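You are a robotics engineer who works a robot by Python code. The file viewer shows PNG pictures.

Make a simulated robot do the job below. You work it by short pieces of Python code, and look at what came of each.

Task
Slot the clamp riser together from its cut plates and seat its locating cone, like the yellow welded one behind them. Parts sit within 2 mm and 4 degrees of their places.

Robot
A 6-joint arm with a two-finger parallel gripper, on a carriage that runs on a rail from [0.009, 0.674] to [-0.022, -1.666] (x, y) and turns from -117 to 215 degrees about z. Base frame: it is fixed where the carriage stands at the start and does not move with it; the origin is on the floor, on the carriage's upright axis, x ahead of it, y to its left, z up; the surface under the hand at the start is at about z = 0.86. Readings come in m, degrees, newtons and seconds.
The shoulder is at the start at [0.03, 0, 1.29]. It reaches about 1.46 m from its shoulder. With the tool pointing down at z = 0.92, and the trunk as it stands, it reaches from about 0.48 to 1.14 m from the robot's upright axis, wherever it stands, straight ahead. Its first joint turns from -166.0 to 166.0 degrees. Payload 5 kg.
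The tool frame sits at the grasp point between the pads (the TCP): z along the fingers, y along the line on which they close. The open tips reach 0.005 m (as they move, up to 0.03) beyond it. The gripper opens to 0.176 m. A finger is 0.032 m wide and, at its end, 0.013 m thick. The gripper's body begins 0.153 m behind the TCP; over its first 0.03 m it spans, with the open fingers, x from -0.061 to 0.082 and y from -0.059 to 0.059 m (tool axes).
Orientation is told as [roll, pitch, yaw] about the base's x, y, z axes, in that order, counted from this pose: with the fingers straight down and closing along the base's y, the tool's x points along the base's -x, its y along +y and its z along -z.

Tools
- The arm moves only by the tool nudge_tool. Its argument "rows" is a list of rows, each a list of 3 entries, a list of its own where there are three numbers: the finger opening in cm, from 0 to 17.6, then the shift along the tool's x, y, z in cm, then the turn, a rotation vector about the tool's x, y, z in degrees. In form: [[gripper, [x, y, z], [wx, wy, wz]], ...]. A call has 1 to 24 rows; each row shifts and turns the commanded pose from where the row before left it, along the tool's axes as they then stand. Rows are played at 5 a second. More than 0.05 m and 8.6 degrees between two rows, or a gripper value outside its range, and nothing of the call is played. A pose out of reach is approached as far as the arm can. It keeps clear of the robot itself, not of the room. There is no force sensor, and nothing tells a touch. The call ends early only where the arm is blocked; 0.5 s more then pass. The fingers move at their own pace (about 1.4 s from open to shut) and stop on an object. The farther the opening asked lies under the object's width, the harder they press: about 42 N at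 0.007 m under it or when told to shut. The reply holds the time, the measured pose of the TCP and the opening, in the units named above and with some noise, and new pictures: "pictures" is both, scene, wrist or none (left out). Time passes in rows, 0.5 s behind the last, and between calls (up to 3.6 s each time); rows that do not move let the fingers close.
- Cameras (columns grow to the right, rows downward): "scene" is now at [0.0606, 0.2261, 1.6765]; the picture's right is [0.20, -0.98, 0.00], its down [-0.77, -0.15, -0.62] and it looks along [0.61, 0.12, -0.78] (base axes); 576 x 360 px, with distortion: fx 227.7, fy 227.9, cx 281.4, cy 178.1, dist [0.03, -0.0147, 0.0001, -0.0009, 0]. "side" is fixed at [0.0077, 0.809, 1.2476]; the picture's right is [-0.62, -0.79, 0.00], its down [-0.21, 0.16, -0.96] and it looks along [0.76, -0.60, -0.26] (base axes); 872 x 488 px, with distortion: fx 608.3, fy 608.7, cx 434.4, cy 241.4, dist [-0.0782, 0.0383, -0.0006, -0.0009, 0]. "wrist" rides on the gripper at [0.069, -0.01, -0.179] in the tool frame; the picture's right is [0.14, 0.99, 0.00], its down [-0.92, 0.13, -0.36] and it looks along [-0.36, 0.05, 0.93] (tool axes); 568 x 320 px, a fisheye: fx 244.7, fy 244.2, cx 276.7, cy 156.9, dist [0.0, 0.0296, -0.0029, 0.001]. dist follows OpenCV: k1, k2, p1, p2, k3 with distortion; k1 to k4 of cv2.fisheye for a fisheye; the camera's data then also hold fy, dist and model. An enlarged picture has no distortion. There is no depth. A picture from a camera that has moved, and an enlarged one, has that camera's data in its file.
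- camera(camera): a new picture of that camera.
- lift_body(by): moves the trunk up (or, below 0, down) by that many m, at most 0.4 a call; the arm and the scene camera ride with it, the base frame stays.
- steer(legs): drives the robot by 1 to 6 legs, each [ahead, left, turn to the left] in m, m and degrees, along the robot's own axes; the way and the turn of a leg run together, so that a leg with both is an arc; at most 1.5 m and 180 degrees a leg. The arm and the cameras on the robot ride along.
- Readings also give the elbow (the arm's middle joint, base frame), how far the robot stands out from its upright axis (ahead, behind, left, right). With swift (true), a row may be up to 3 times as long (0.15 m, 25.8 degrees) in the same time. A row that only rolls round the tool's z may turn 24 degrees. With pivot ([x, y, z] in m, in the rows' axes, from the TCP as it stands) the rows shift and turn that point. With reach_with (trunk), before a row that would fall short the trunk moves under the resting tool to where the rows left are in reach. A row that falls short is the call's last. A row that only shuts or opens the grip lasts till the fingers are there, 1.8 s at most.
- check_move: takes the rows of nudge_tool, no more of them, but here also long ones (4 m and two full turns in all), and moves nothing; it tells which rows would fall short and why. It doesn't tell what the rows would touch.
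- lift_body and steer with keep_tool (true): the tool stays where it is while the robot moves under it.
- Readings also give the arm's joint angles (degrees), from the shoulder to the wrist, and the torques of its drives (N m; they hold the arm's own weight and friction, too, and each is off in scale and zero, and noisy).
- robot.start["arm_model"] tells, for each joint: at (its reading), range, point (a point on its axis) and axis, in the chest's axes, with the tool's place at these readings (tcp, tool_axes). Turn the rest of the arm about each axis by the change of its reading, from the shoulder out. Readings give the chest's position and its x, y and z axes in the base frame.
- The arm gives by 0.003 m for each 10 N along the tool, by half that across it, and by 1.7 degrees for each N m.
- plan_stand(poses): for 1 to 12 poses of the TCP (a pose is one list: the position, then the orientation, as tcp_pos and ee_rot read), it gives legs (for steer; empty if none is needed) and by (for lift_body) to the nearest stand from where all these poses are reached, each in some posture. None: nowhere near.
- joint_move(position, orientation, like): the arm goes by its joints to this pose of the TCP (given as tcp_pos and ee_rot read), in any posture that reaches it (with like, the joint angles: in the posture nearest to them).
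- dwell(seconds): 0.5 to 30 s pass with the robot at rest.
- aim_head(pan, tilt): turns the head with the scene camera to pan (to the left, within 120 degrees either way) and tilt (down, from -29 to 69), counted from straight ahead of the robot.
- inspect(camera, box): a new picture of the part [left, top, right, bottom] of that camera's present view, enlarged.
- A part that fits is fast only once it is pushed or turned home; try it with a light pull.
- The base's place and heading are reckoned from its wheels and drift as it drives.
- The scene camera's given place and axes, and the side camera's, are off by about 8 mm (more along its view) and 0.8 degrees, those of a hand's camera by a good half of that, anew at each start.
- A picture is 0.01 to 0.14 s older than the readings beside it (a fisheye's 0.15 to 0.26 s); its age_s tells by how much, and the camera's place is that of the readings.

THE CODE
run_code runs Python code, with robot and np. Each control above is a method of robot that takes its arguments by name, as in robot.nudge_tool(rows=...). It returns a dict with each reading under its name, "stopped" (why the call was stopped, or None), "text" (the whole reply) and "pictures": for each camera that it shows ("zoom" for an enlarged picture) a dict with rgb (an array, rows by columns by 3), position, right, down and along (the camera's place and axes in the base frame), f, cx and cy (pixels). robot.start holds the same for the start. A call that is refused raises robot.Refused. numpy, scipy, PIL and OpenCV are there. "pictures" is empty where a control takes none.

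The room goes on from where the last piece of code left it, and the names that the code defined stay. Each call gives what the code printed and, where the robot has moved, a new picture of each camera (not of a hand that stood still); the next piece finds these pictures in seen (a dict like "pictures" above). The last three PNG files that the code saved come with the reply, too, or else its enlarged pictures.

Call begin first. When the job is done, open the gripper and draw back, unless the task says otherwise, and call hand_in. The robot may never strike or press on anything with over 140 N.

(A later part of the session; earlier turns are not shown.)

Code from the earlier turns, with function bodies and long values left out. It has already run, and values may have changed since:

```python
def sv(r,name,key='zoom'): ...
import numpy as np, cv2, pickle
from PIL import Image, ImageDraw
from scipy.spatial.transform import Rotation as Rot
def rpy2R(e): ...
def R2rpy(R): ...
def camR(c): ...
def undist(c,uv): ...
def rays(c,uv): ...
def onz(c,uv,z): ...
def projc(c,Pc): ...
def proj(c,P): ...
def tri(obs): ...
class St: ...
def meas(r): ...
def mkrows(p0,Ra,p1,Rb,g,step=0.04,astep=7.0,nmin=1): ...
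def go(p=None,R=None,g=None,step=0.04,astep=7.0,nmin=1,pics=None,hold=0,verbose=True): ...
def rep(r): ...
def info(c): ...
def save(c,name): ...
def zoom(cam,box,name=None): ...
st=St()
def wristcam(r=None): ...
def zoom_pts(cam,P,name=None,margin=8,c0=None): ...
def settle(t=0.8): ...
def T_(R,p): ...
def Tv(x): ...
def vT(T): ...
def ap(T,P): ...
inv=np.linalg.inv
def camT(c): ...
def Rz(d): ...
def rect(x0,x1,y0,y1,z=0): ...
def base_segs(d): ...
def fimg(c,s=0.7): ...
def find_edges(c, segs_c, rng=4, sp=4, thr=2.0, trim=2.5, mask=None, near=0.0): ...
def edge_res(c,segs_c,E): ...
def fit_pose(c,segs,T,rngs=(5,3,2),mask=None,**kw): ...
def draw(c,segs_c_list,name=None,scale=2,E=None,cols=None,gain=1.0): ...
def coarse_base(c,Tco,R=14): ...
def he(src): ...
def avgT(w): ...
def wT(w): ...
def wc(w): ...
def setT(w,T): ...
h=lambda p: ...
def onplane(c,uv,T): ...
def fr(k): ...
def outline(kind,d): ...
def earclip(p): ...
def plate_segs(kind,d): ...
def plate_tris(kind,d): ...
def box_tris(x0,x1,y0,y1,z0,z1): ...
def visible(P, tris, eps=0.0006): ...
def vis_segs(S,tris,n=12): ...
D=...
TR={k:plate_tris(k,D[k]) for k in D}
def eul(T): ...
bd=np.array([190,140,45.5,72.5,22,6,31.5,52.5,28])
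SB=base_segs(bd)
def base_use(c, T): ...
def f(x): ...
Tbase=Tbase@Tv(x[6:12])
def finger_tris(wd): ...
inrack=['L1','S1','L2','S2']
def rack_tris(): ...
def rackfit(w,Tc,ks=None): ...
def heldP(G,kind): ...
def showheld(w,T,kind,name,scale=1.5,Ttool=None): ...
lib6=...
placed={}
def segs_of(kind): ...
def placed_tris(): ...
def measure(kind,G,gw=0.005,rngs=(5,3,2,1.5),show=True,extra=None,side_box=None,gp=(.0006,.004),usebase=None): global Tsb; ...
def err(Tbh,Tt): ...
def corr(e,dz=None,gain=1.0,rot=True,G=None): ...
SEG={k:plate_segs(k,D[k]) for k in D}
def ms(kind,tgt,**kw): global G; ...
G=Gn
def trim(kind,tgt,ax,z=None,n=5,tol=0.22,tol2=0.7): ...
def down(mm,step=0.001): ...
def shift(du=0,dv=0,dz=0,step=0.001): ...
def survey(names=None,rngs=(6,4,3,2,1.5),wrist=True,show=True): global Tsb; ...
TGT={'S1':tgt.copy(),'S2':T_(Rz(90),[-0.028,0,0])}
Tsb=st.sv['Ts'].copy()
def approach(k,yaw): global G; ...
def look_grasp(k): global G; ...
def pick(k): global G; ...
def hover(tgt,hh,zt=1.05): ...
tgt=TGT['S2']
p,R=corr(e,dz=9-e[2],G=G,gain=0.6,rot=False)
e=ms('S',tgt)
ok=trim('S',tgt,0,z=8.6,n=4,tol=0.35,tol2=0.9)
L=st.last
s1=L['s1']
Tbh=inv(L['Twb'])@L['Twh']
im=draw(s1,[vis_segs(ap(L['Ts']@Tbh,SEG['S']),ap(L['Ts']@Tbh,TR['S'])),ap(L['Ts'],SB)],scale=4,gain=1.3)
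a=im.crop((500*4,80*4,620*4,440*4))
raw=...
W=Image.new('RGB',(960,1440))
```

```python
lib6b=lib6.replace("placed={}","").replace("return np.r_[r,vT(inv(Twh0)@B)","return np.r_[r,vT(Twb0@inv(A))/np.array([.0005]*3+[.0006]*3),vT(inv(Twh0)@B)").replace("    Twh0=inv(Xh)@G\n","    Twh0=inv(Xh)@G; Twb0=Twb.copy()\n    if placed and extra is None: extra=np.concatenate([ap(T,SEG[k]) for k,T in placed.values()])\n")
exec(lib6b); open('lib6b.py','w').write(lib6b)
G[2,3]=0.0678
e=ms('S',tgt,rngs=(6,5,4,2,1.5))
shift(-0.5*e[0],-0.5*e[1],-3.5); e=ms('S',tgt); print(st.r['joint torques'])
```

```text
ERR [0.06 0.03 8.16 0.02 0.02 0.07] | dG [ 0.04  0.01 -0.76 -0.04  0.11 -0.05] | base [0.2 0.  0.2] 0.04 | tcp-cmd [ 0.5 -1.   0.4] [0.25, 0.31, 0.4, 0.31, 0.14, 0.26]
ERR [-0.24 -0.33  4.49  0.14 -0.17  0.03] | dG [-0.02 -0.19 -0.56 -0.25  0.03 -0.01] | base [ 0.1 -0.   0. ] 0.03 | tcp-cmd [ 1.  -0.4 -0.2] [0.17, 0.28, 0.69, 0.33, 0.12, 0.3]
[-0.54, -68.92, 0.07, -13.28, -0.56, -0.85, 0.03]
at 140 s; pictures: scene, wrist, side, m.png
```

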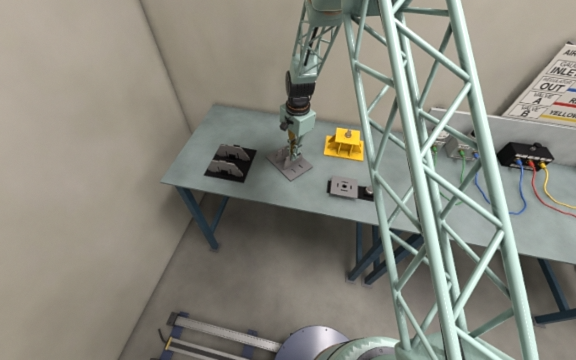

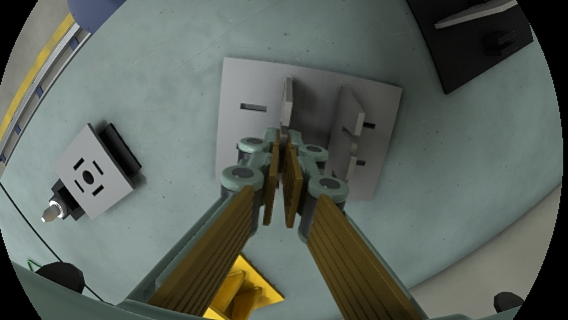

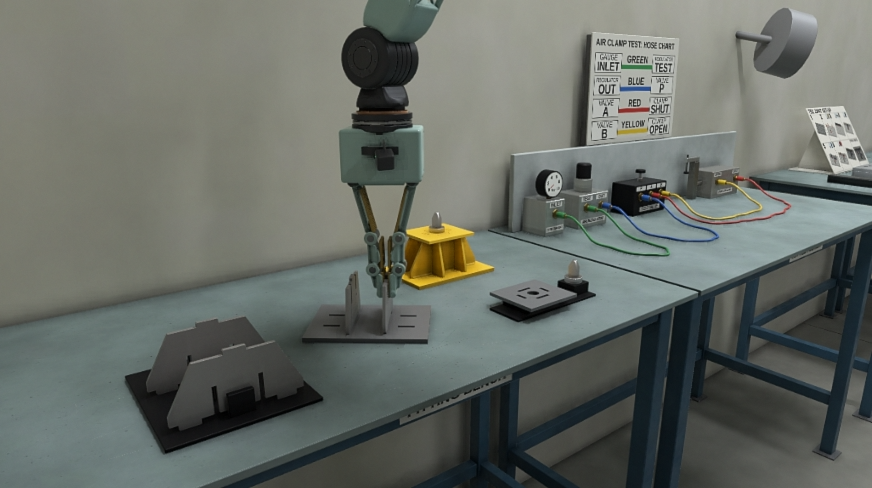

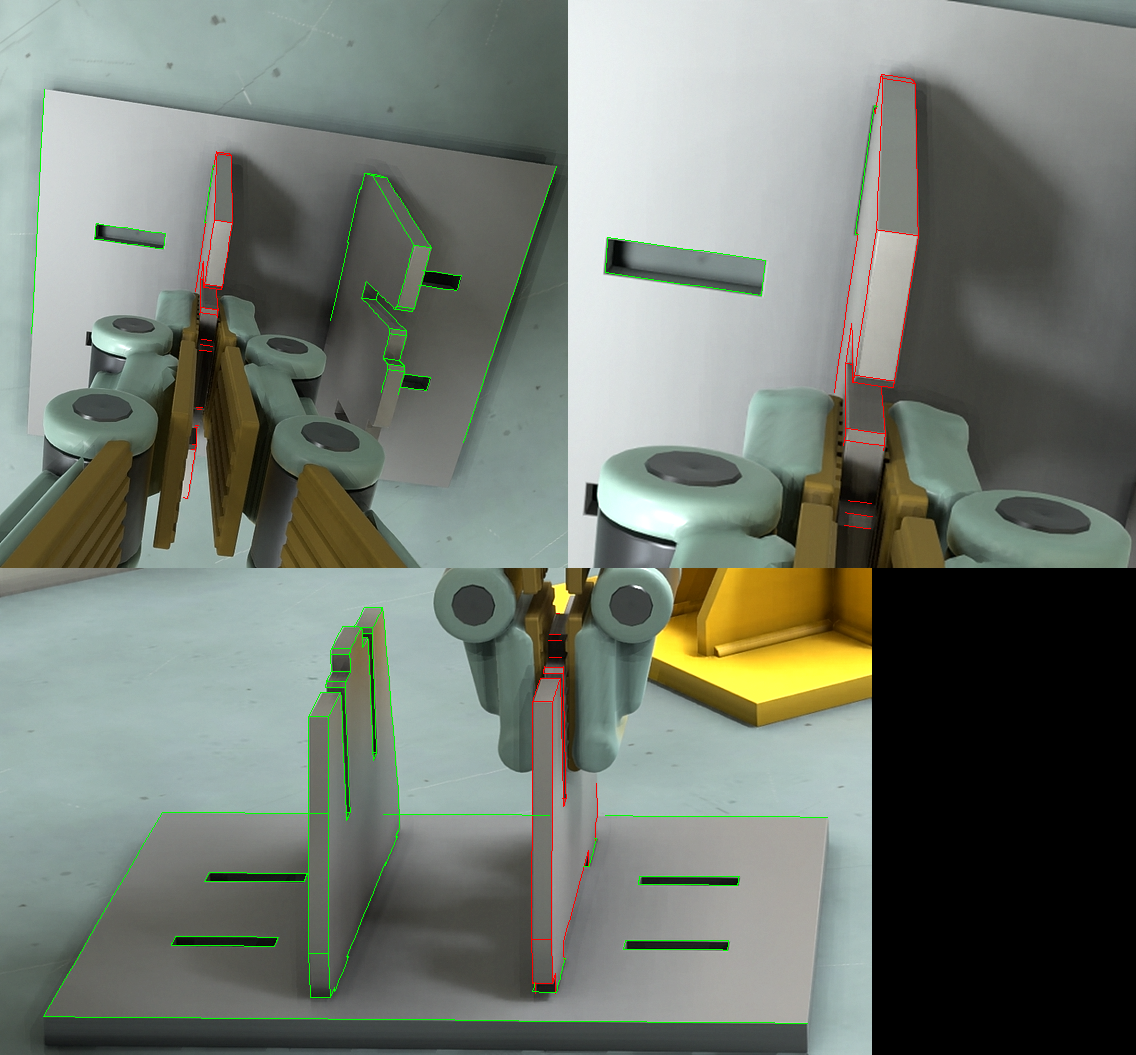

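```python
shift(0.15,0.15,-5.2); e=ms('S',tgt,show=False); print(st.r['joint torques'])
if e[2]<0.9:
    shift(0,0,0.5)
    go(g=1.0,hold=3,verbose=False); go(g=1.8,hold=2,verbose=False)
    go(st.p+[0,0,0.045],step=0.008,verbose=False); go(st.p+[0,0,0.035],step=0.02,verbose=False)
    placed['S2']=('S',T_(Rz(90),[-0.028,0,0.0004]))
    go([Tbase[0,3],Tbase[1,3],1.02],g=8,hold=2,verbose=False); settle()
    survey()
```

```text
ERR [-0.23 -0.16  0.45 -0.2  -0.45  0.03] | dG [-0.19 -0.17 -0.3  -0.24  0.16 -0.01] | base [0.4 0.2 0.3] 0.02 | tcp-cmd [ 1.  -1.4  1.8] [0.13, 0.24, 0.5, 0.29, 0.14, 0.34]
[0.41, -66.52, -0.74, -10.99, -0.53, -0.31, 0.06]
S1 [-0.55 -0.11  0.68 -0.   -0.03  0.  ]
S2 [-0.68  0.41  0.69  0.01  0.02 -0.  ]
base moved (side) [ 0.56 -1.84 -0.77 -0.05  0.02 -0.05] (wrist) [ 0.14  0.13  0.67 -0.03  0.16 -0.02]
at 149 s; pictures: scene, wrist, side, m.png
```

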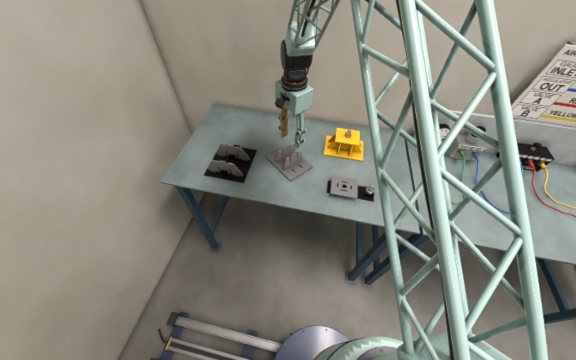

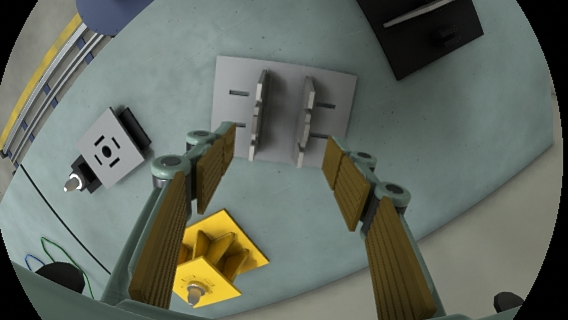

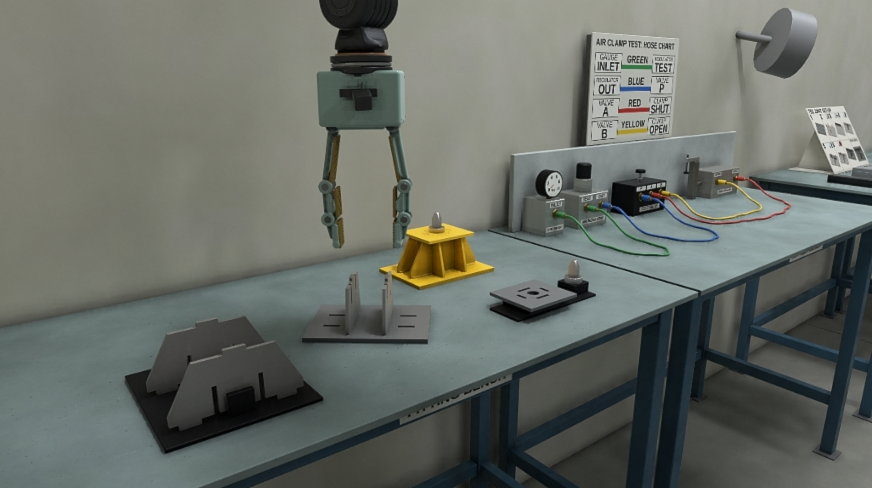

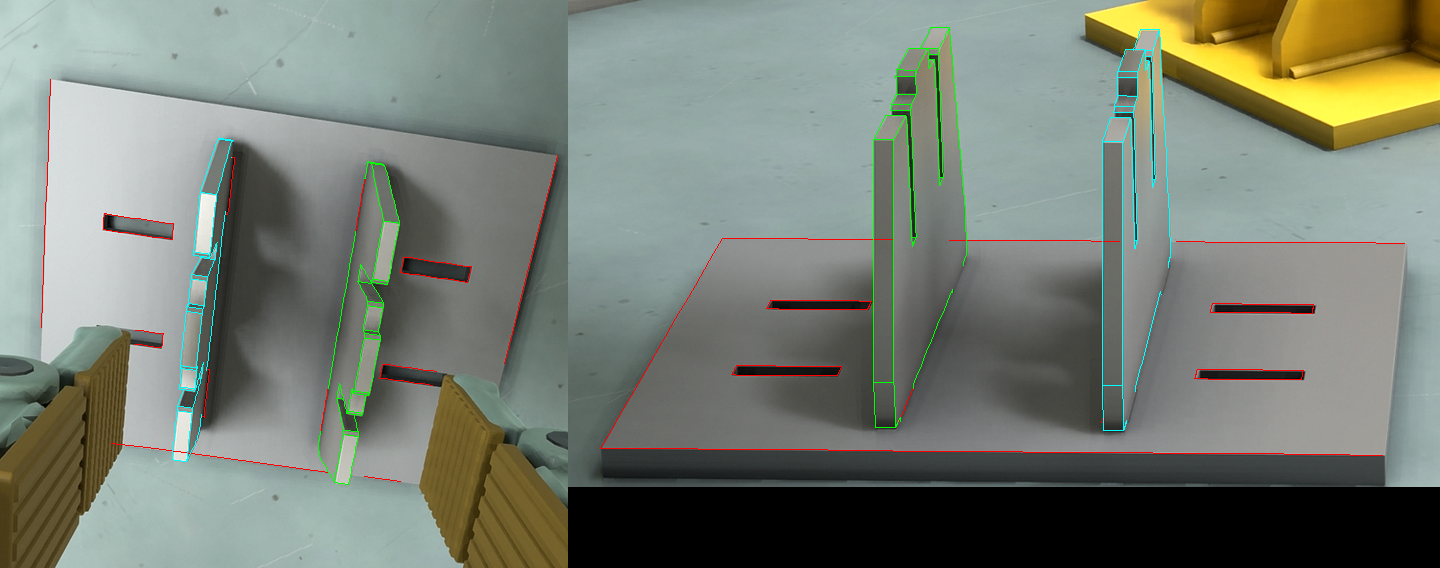

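```python
SBall=base_segs(bd)
idx=[0,1,2,3]+[4+8*i+j for i in range(4) for j in range(4)]
SB=SBall[idx]
print((SB[4:8]*1000).round(1).tolist())
D['L'][0]=69.8; D['S'][0]=69.8
SEG={k:plate_segs(k,D[k]) for k in 'LS'}; TR={k:plate_tris(k,D[k]) for k in 'LS'}
go([Tbase[0,3],Tbase[1,3],1.03],[0,0,5],g=14,verbose=False); settle(); survey(show=False)
go([Tbase[0,3]+.01,Tbase[1,3]+.01,1.03],[0,0,50],verbose=False); settle(); survey()
```

```text
[[[-45.5, -25.0, 0.0], [-72.5, -25.0, 0.0]], [[-72.5, -25.0, 0.0], [-72.5, -19.0, 0.0]], [[-72.5, -19.0, 0.0], [-45.5, -19.0, 0.0]], [[-45.5, -19.0, 0.0], [-45.5, -25.0, 0.0]]]
S1 [-0.45 -0.28  0.48 -0.1  -0.08 -0.02]
S2 [-0.61  0.33  0.55 -0.04  0.01 -0.02]
base moved (side) [ 0.46 -1.46 -0.62 -0.04  0.02 -0.04] (wrist) [0.68 1.13 0.23 0.05 0.19 0.03]
S1 [-0.4  -0.42  0.49 -0.14 -0.1  -0.03]
S2 [-0.61  0.18  0.56 -0.11  0.01 -0.  ]
base moved (side) [ 0.51 -1.88 -0.79 -0.05  0.03 -0.06] (wrist) [-0.31  0.46  0.45 -0.01  0.15  0.04]
at 154 s; pictures: scene, wrist, side, m.png
```

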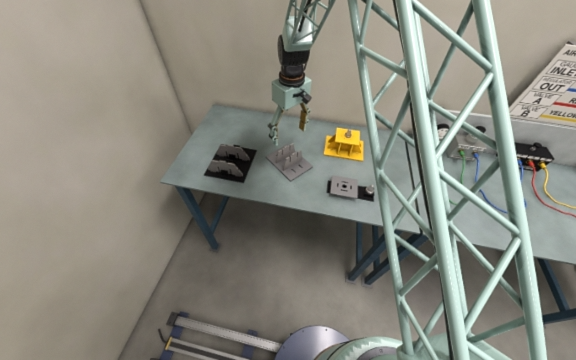

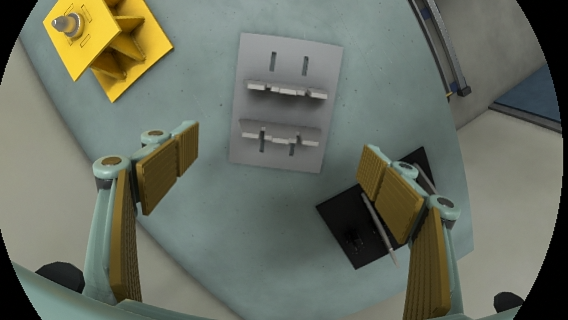

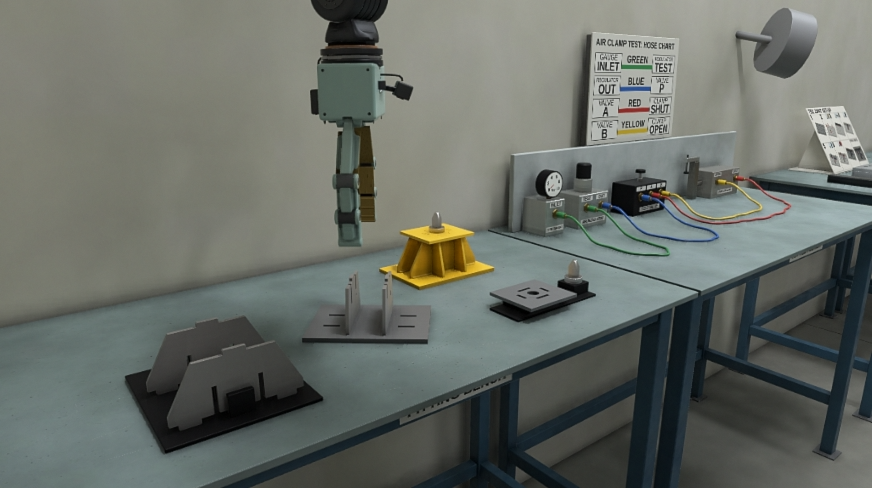

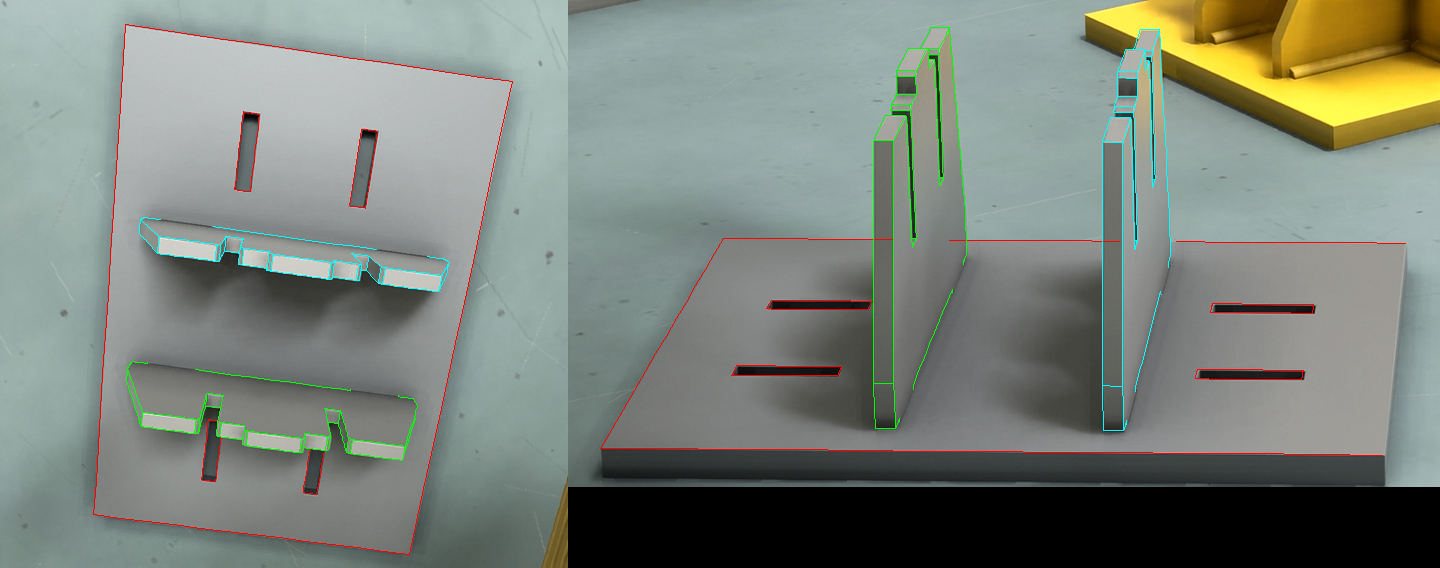

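```python
Tsb=Tsb@Tv(0.6*vT(inv(Tsb)@st.sv['Ts']))
approach('L2',89.26)
```

```text
t 158.1 tcp [0.7613 0.5929 0.9913] err mm [ 0.3 -0.9  1.3] rot [-0.1, 0.1, 89.0] rerr [-0.1  -0.1  -0.26] w 0.0196
above 0.15071136861657308 [ 0.7539 -0.1528  1.2604] [ 0.0032  0.0147 89.1412]
t 159.9 tcp [0.7611 0.5935 0.9405] err mm [ 0.1 -0.3  0.5] rot [-0.1, 0.1, 89.0] rerr [-0.1  -0.1  -0.26] w 0.0196
0.15920225855892645 G [-0.3591 -0.1545 68.0811] [[-1.0, 0.002, 0.0005], [0.002, 1.0, 0.0001], [-0.0005, 0.0001, -1.0]]
at 160 s; pictures: scene, wrist, side, fit.png
```

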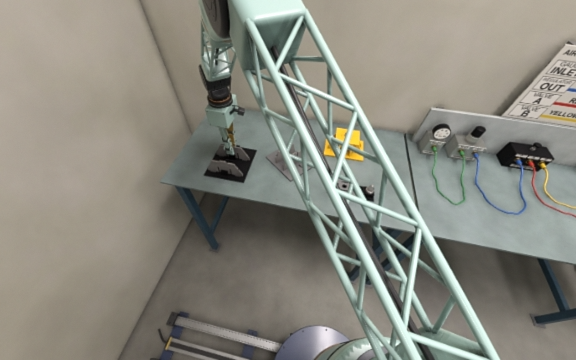

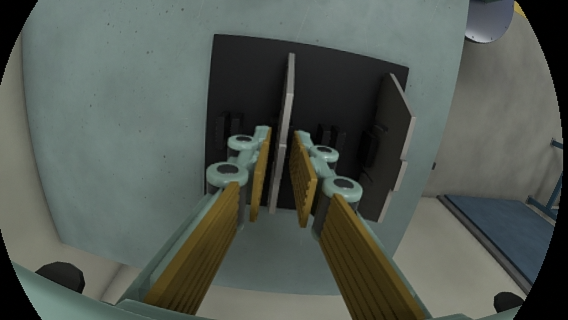

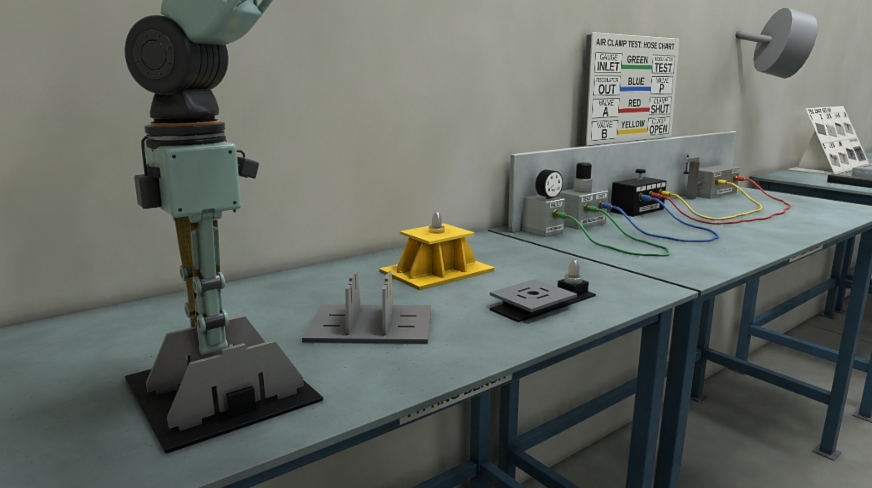

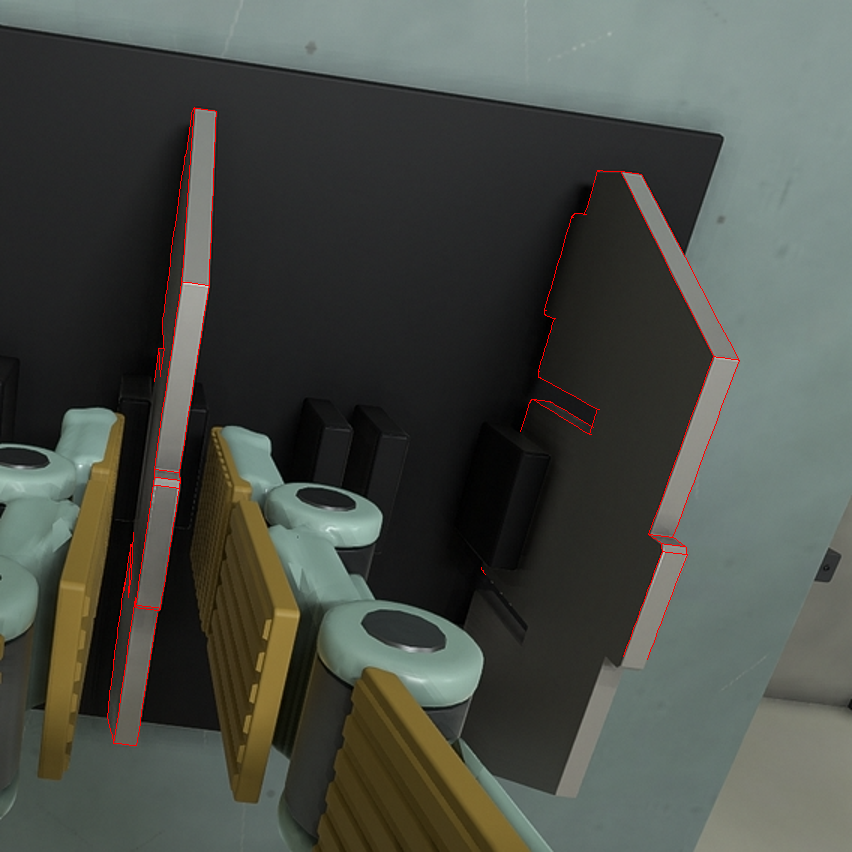

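```python
TGT['L2']=T_(np.eye(3),[0,-0.022,0]); TGT['L1']=T_(np.eye(3),[0,0.022,0])
pick('L2'); tgt=TGT['L2']; hover(tgt,0.088,zt=1.055)
e=ms('L',tgt,rngs=(6,5,4,2,1.5)); e=ms('L',tgt)
```

```text
t 162.7 tcp [0.7611 0.5934 0.9405] err mm [ 0.1 -0.4  0.5] rot [0.1, 0.1, 89.2] rerr [-0.1   0.1  -0.06] w 0.0049
t 166.3 tcp [0.762  0.5922 1.0538] err mm [ 1.  -1.6  1.8] rot [0.0, 0.2, 89.0] rerr [-0.2   0.   -0.26] w 0.0049
[0.8142 0.3117 1.0218] [ 0.2425 -0.0909 50.1895]
t 170.8 tcp [0.8132 0.3095 1.0222] err mm [-1.  -2.2  0.4] rot [0.2, -0.4, 50.0] rerr [ 0.21 -0.23 -0.19] w 0.0049
ERR [-0.95 -1.12 87.31 -0.18 -0.35 -0.23] | dG [ 0.02  0.18 -0.84 -0.12  0.01  0.  ] | base [-0.7 -0.5  0.4] 0.03 | tcp-cmd [-1.  -2.2  0.4] [0.14, 0.21, 0.22, 0.21, 0.18, 0.16]
ERR [-0.95 -1.1  87.32 -0.19 -0.35 -0.22] | dG [ 0.01  0.1  -0.4  -0.07  0.01  0.02] | base [-0.7 -0.5  0.5] 0.03 | tcp-cmd [-1.  -2.2  0.4] [0.14, 0.19, 0.22, 0.17, 0.19, 0.17]
at 171 s; pictures: scene, wrist, side, m.png
```

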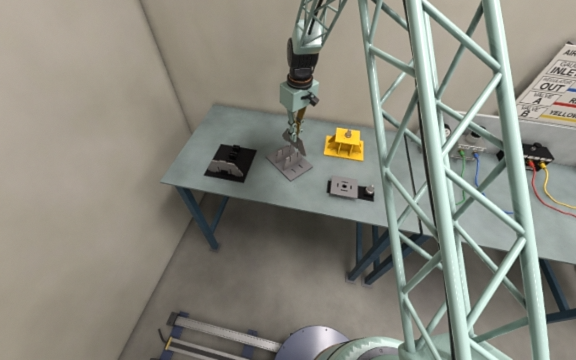

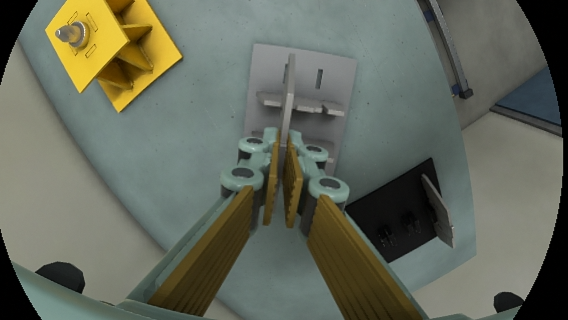

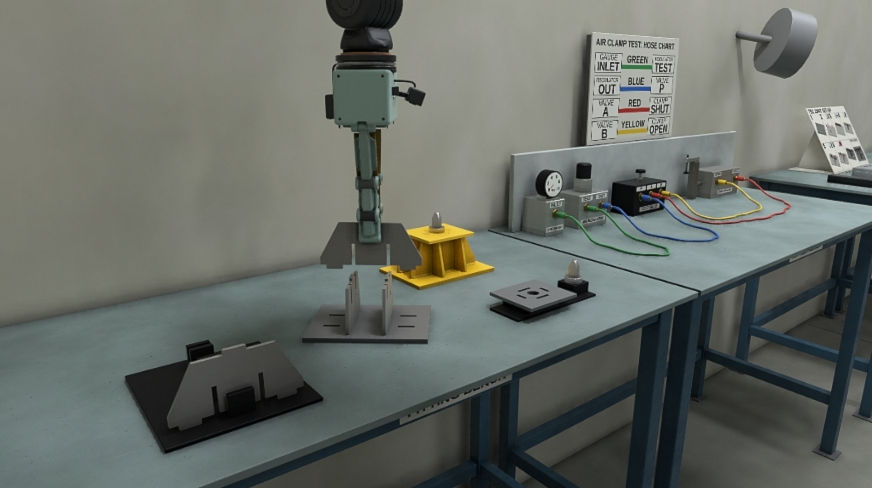

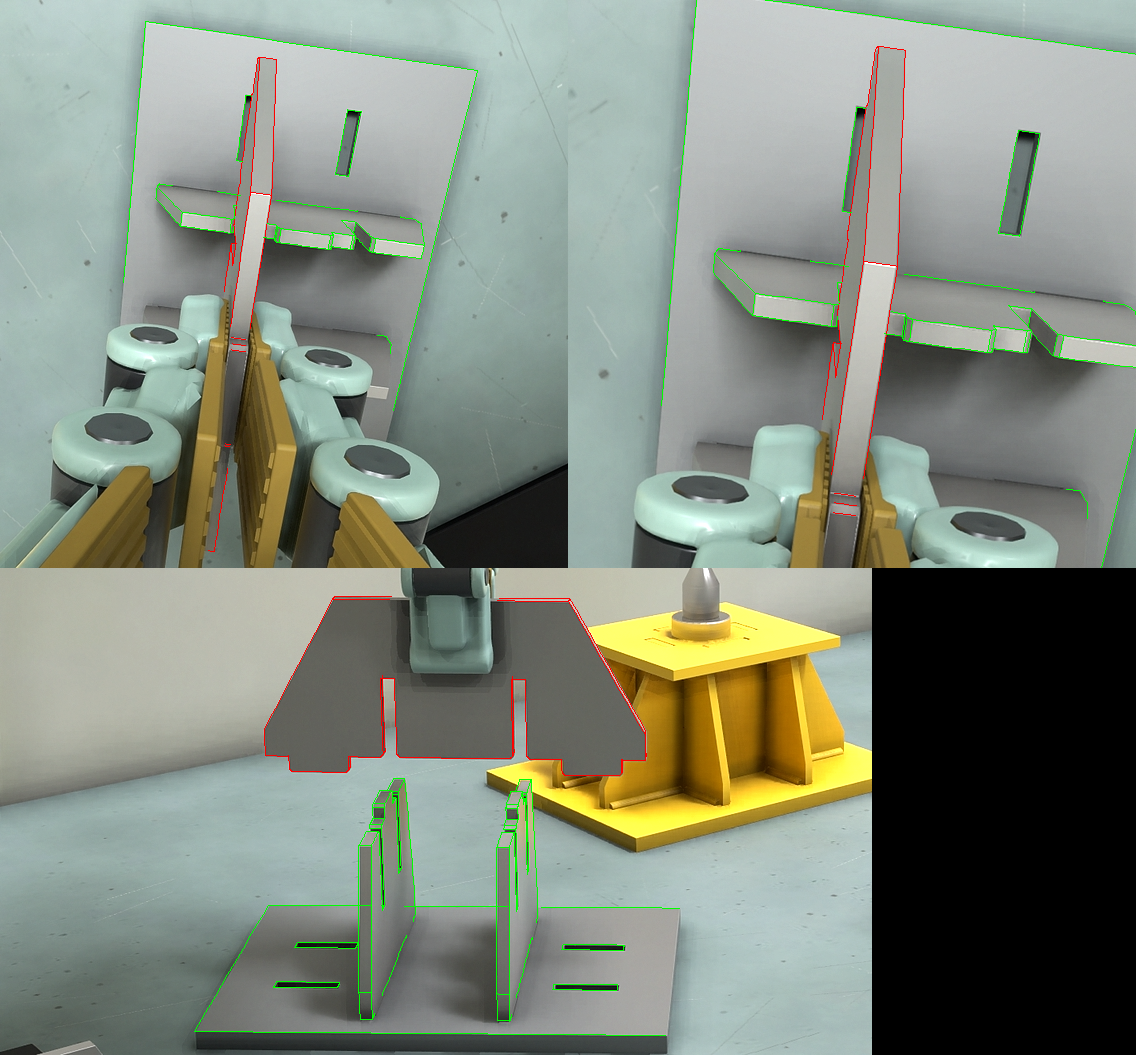

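```python
tgt=T_(np.eye(3),[-0.0004,-0.0221,0]); e=st.e=st.e+[0.4,0.1,0,0,0,0]
p,R=corr(e,dz=76-e[2],G=G,gain=0.6); go(p,R,step=0.003,verbose=False); settle(0.5); e=ms('L',tgt)
p,R=corr(e,dz=72-e[2],G=G,gain=0.6,rot=False); go(p,R,step=0.001,verbose=False); settle(0.5); e=ms('L',tgt)
ok=trim('L',tgt,1,z=72,n=4,tol=0.5,tol2=0.7); print(ok)
```

```text
ERR [ 0.45 -0.46 76.73  0.15  0.1  -0.21] | dG [ 0.    0.08 -0.16 -0.03 -0.02  0.02] | base [-0.5 -0.5  0.4] 0.04 | tcp-cmd [ 0.9 -1.1  1.5] [0.19, 0.22, 0.28, 0.17, 0.16, 0.15]
ERR [ 0.64 -0.77 71.77  0.14  0.1  -0.2 ] | dG [-0.   -0.01 -0.11 -0.03 -0.02  0.  ] | base [-1.  -0.3  0.1] 0.04 | tcp-cmd [ 0.1 -0.8  1.1] [0.13, 0.16, 0.25, 0.17, 0.15, 0.17]
ERR [-0.05 -0.16 71.54  0.15  0.07 -0.23] | dG [ 0.04  0.03  0.02  0.   -0.05 -0.01] | base [-0.6 -0.2  0.3] 0.01 | tcp-cmd [ 0.7 -0.9  1. ] [0.19, 0.21, 0.28, 0.17, 0.15, 0.15]
True
at 175 s; pictures: scene, wrist, side, m.png
```

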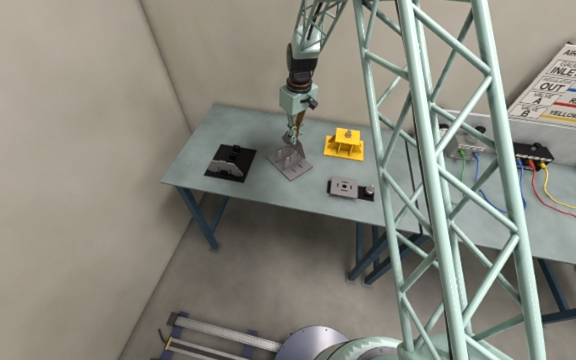

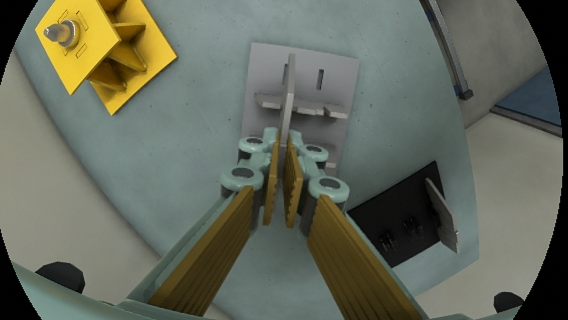

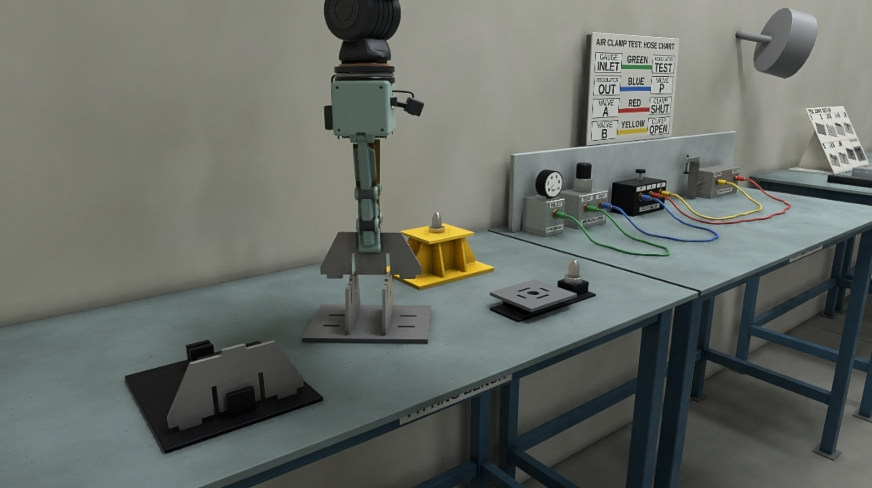

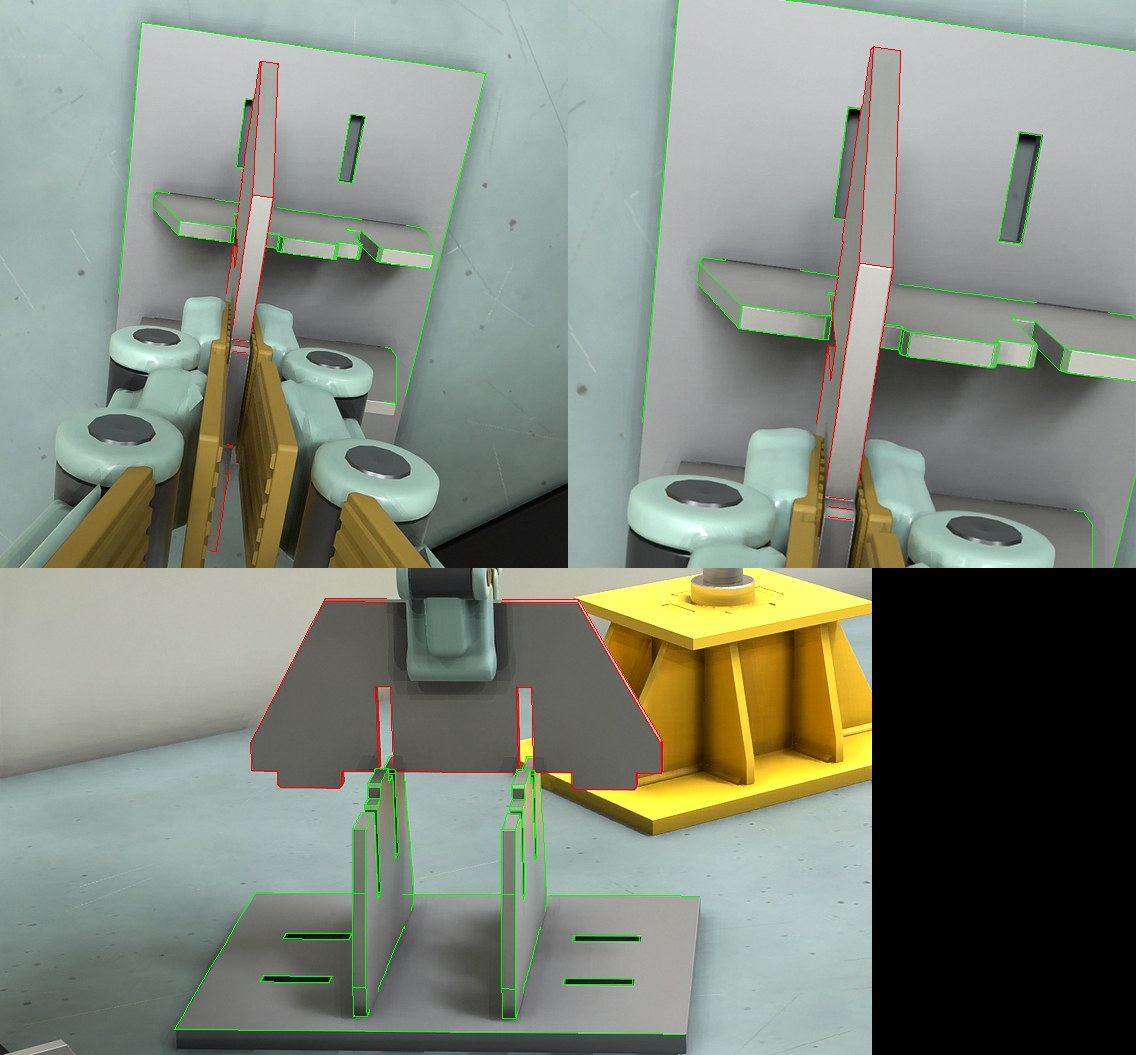

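```python
def descend(kind,tgt,zs,gain=0.5,lag=1.8,step=0.0015):
    e=st.e
    for z in zs:
        shift(-gain*e[0],-gain*e[1],z-e[2],step=step); e=ms(kind,tgt); print('   tq',st.r['joint torques'])
        if e[2]-z>lag: print('LAG at',z); return False
    return True
descend('L',tgt,[66,56,46,38])
```

```text
ERR [ 0.54  0.04 64.36  0.25  0.07 -0.29] | dG [-0.03 -0.06 -0.14  0.09  0.   -0.08] | base [-0.1 -0.5  0.3] 0.03 | tcp-cmd [ 2.  -1.3 -0.8] [0.2, 0.34, 0.29, 0.26, 0.16, 0.13]
   tq [0.11, -71.2, 0.36, -14.87, -0.45, -0.74, 0.07]
ERR [-0.52 -0.27 56.67  0.18  0.08 -0.18] | dG [ 0.02  0.05  0.1  -0.03 -0.    0.05] | base [-1.   0.2  0.7] 0.06 | tcp-cmd [ 0.3 -1.4 -0.3] [0.18, 0.21, 0.3, 0.17, 0.15, 0.16]
   tq [-0.42, -70.62, -1.44, -14.65, -0.29, -0.93, 0.08]
ERR [ 0.37  0.08 46.94  0.11  0.1  -0.2 ] | dG [-0.01 -0.05 -0.05 -0.04 -0.01  0.02] | base [-0.7 -0.2  0.6] 0.03 | tcp-cmd [ 0.7 -1.3  0.9] [0.12, 0.11, 0.31, 0.16, 0.2, 0.17]
   tq [-0.03, -70.8, 0.14, -15.88, -0.15, -0.83, 0.22]
ERR [-0.07  0.27 37.51  0.11  0.05 -0.19] | dG [-0.03 -0.   -0.16 -0.02 -0.04 -0.  ] | base [-0.3  0.6 -0.2] 0.08 | tcp-cmd [ 0.6 -0.9 -0.8] [0.13, 0.11, 0.27, 0.12, 0.19, 0.17]
   tq [-0.1, -71.57, -0.38, -14.83, -0.42, -1.1, 0.09]
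at 183 s; pictures: scene, wrist, side, m.png
```

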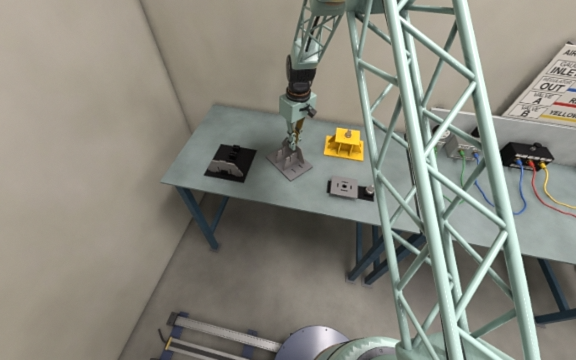

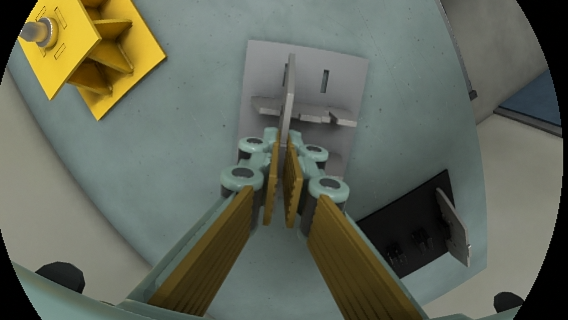

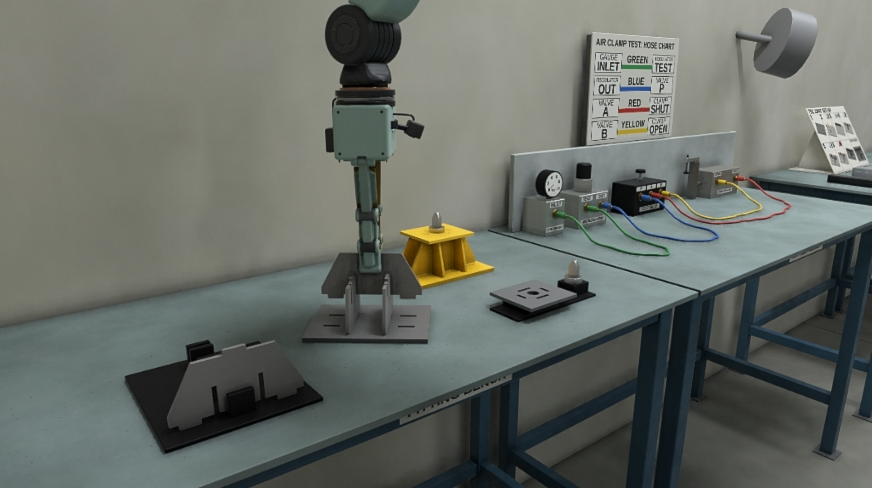

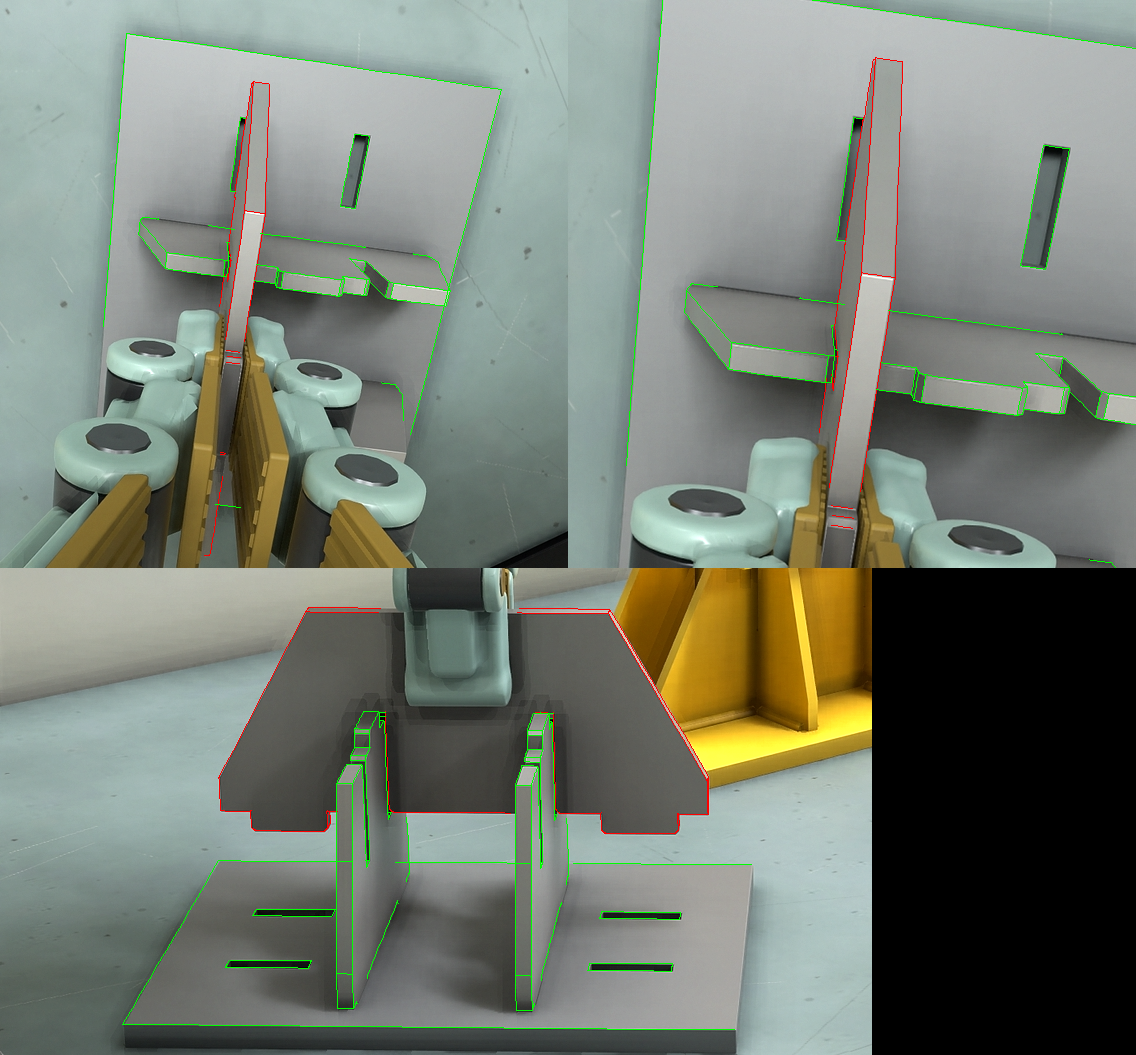

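```python
go(st.p,Rz(0.2)@st.R,verbose=False)
ok=descend('L',tgt,[32,22,13])
if ok:
    tgt=T_(np.eye(3),[-0.0002,-0.022,0]); st.e=st.e+[-.2,-.1,0,0,0,0]
    descend('L',tgt,[8.8])
```

```text
ERR [-0.24  0.5  31.79  0.13  0.04 -0.19] | dG [ 0.01  0.06  0.06  0.02 -0.02 -0.  ] | base [-1.1  0.7 -0.7] 0.06 | tcp-cmd [ 0.1 -0.6 -0.6] [0.17, 0.22, 0.35, 0.17, 0.18, 0.15]
   tq [-0.43, -71.89, -0.1, -15.0, -0.34, -0.75, 0.2]
ERR [-0.08  0.31 22.2   0.11  0.08 -0.2 ] | dG [ 0.   -0.03 -0.09 -0.01  0.03  0.02] | base [-0.2 -0.5 -0.4] 0.03 | tcp-cmd [-0.1 -1.3 -1.2] [0.13, 0.12, 0.3, 0.14, 0.24, 0.2]
   tq [-0.54, -70.32, -0.52, -16.2, -0.24, -0.81, 0.15]
ERR [-0.19  0.17 13.35  0.05 -0.    0.3 ] | dG [ 0.04  0.02 -0.01  0.03 -0.    0.02] | base [0.1 0.  0.5] 0.01 | tcp-cmd [ 0.5 -1.2  0.2] [0.17, 0.17, 0.4, 0.21, 0.24, 0.16]
   tq [-0.77, -72.25, -1.16, -14.78, -0.32, -0.74, 0.15]
ERR [-0.01  0.82  9.14  0.05 -0.06  0.2 ] | dG [-0.01  0.03  0.02  0.05 -0.01  0.01] | base [-0.1 -0.2  0.9] 0.01 | tcp-cmd [-0.  -0.3  1.2] [0.13, 0.2, 0.29, 0.23, 0.24, 0.21]
   tq [-4.27, -70.65, -0.98, -13.43, 0.13, -0.28, -0.08]
at 191 s; pictures: scene, wrist, side, m.png
```

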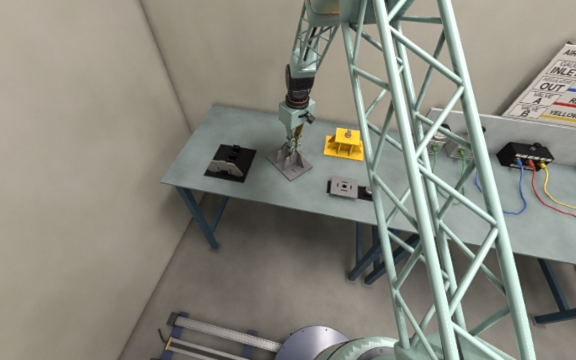

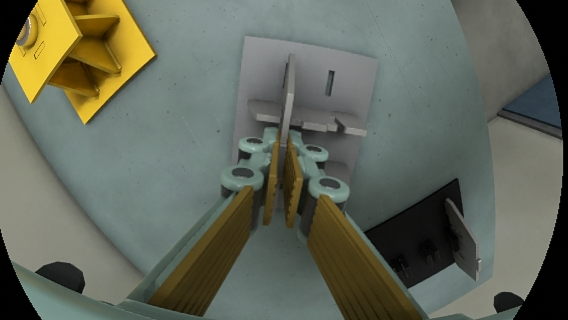

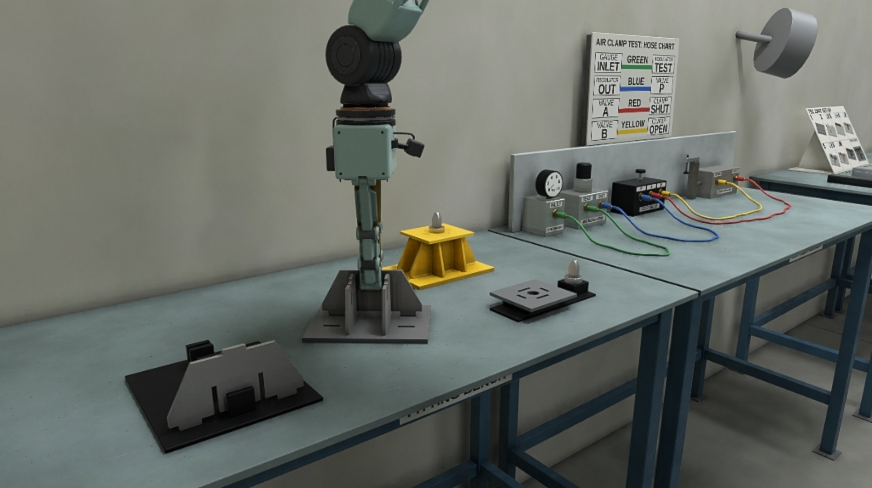

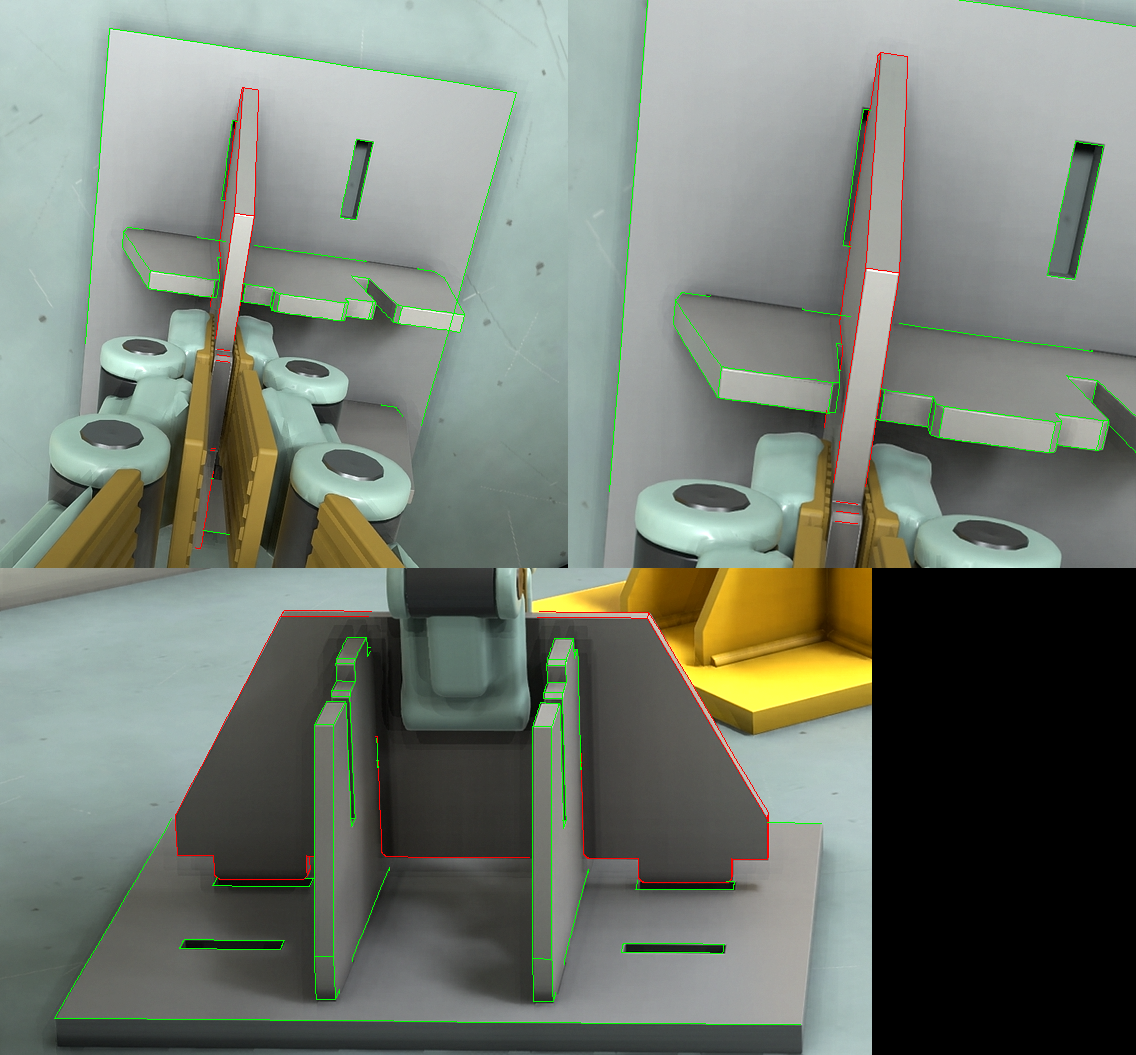

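```python
go(st.p,Rz(-0.12)@st.R,verbose=False)
ok=trim('L',tgt,1,z=8.6,n=5,tol=0.25,tol2=0.7); print(ok, st.r['joint torques'])
```

```text
ERR [ 0.06  1.    8.89  0.27 -0.07  0.34] | dG [ 0.01  0.1   0.01  0.15 -0.08  0.06] | base [0.3 0.5 1.1] 0.07 | tcp-cmd [-0.4  0.   1.6] [0.13, 0.27, 0.27, 0.18, 0.22, 0.19]
ERR [ 0.21  0.25  8.64  0.29 -0.03  0.33] | dG [-0.08 -0.03  1.02  0.05 -0.04  0.04] | base [ 0.3 -0.4  1. ] 0.06 | tcp-cmd [-0.  -0.4  0.7] [0.27, 0.26, 0.48, 0.21, 0.19, 0.15]
True [0.58, -72.84, -0.72, -14.11, -0.57, -1.14, 0.27]
at 193 s; pictures: scene, wrist, side, m.png
```

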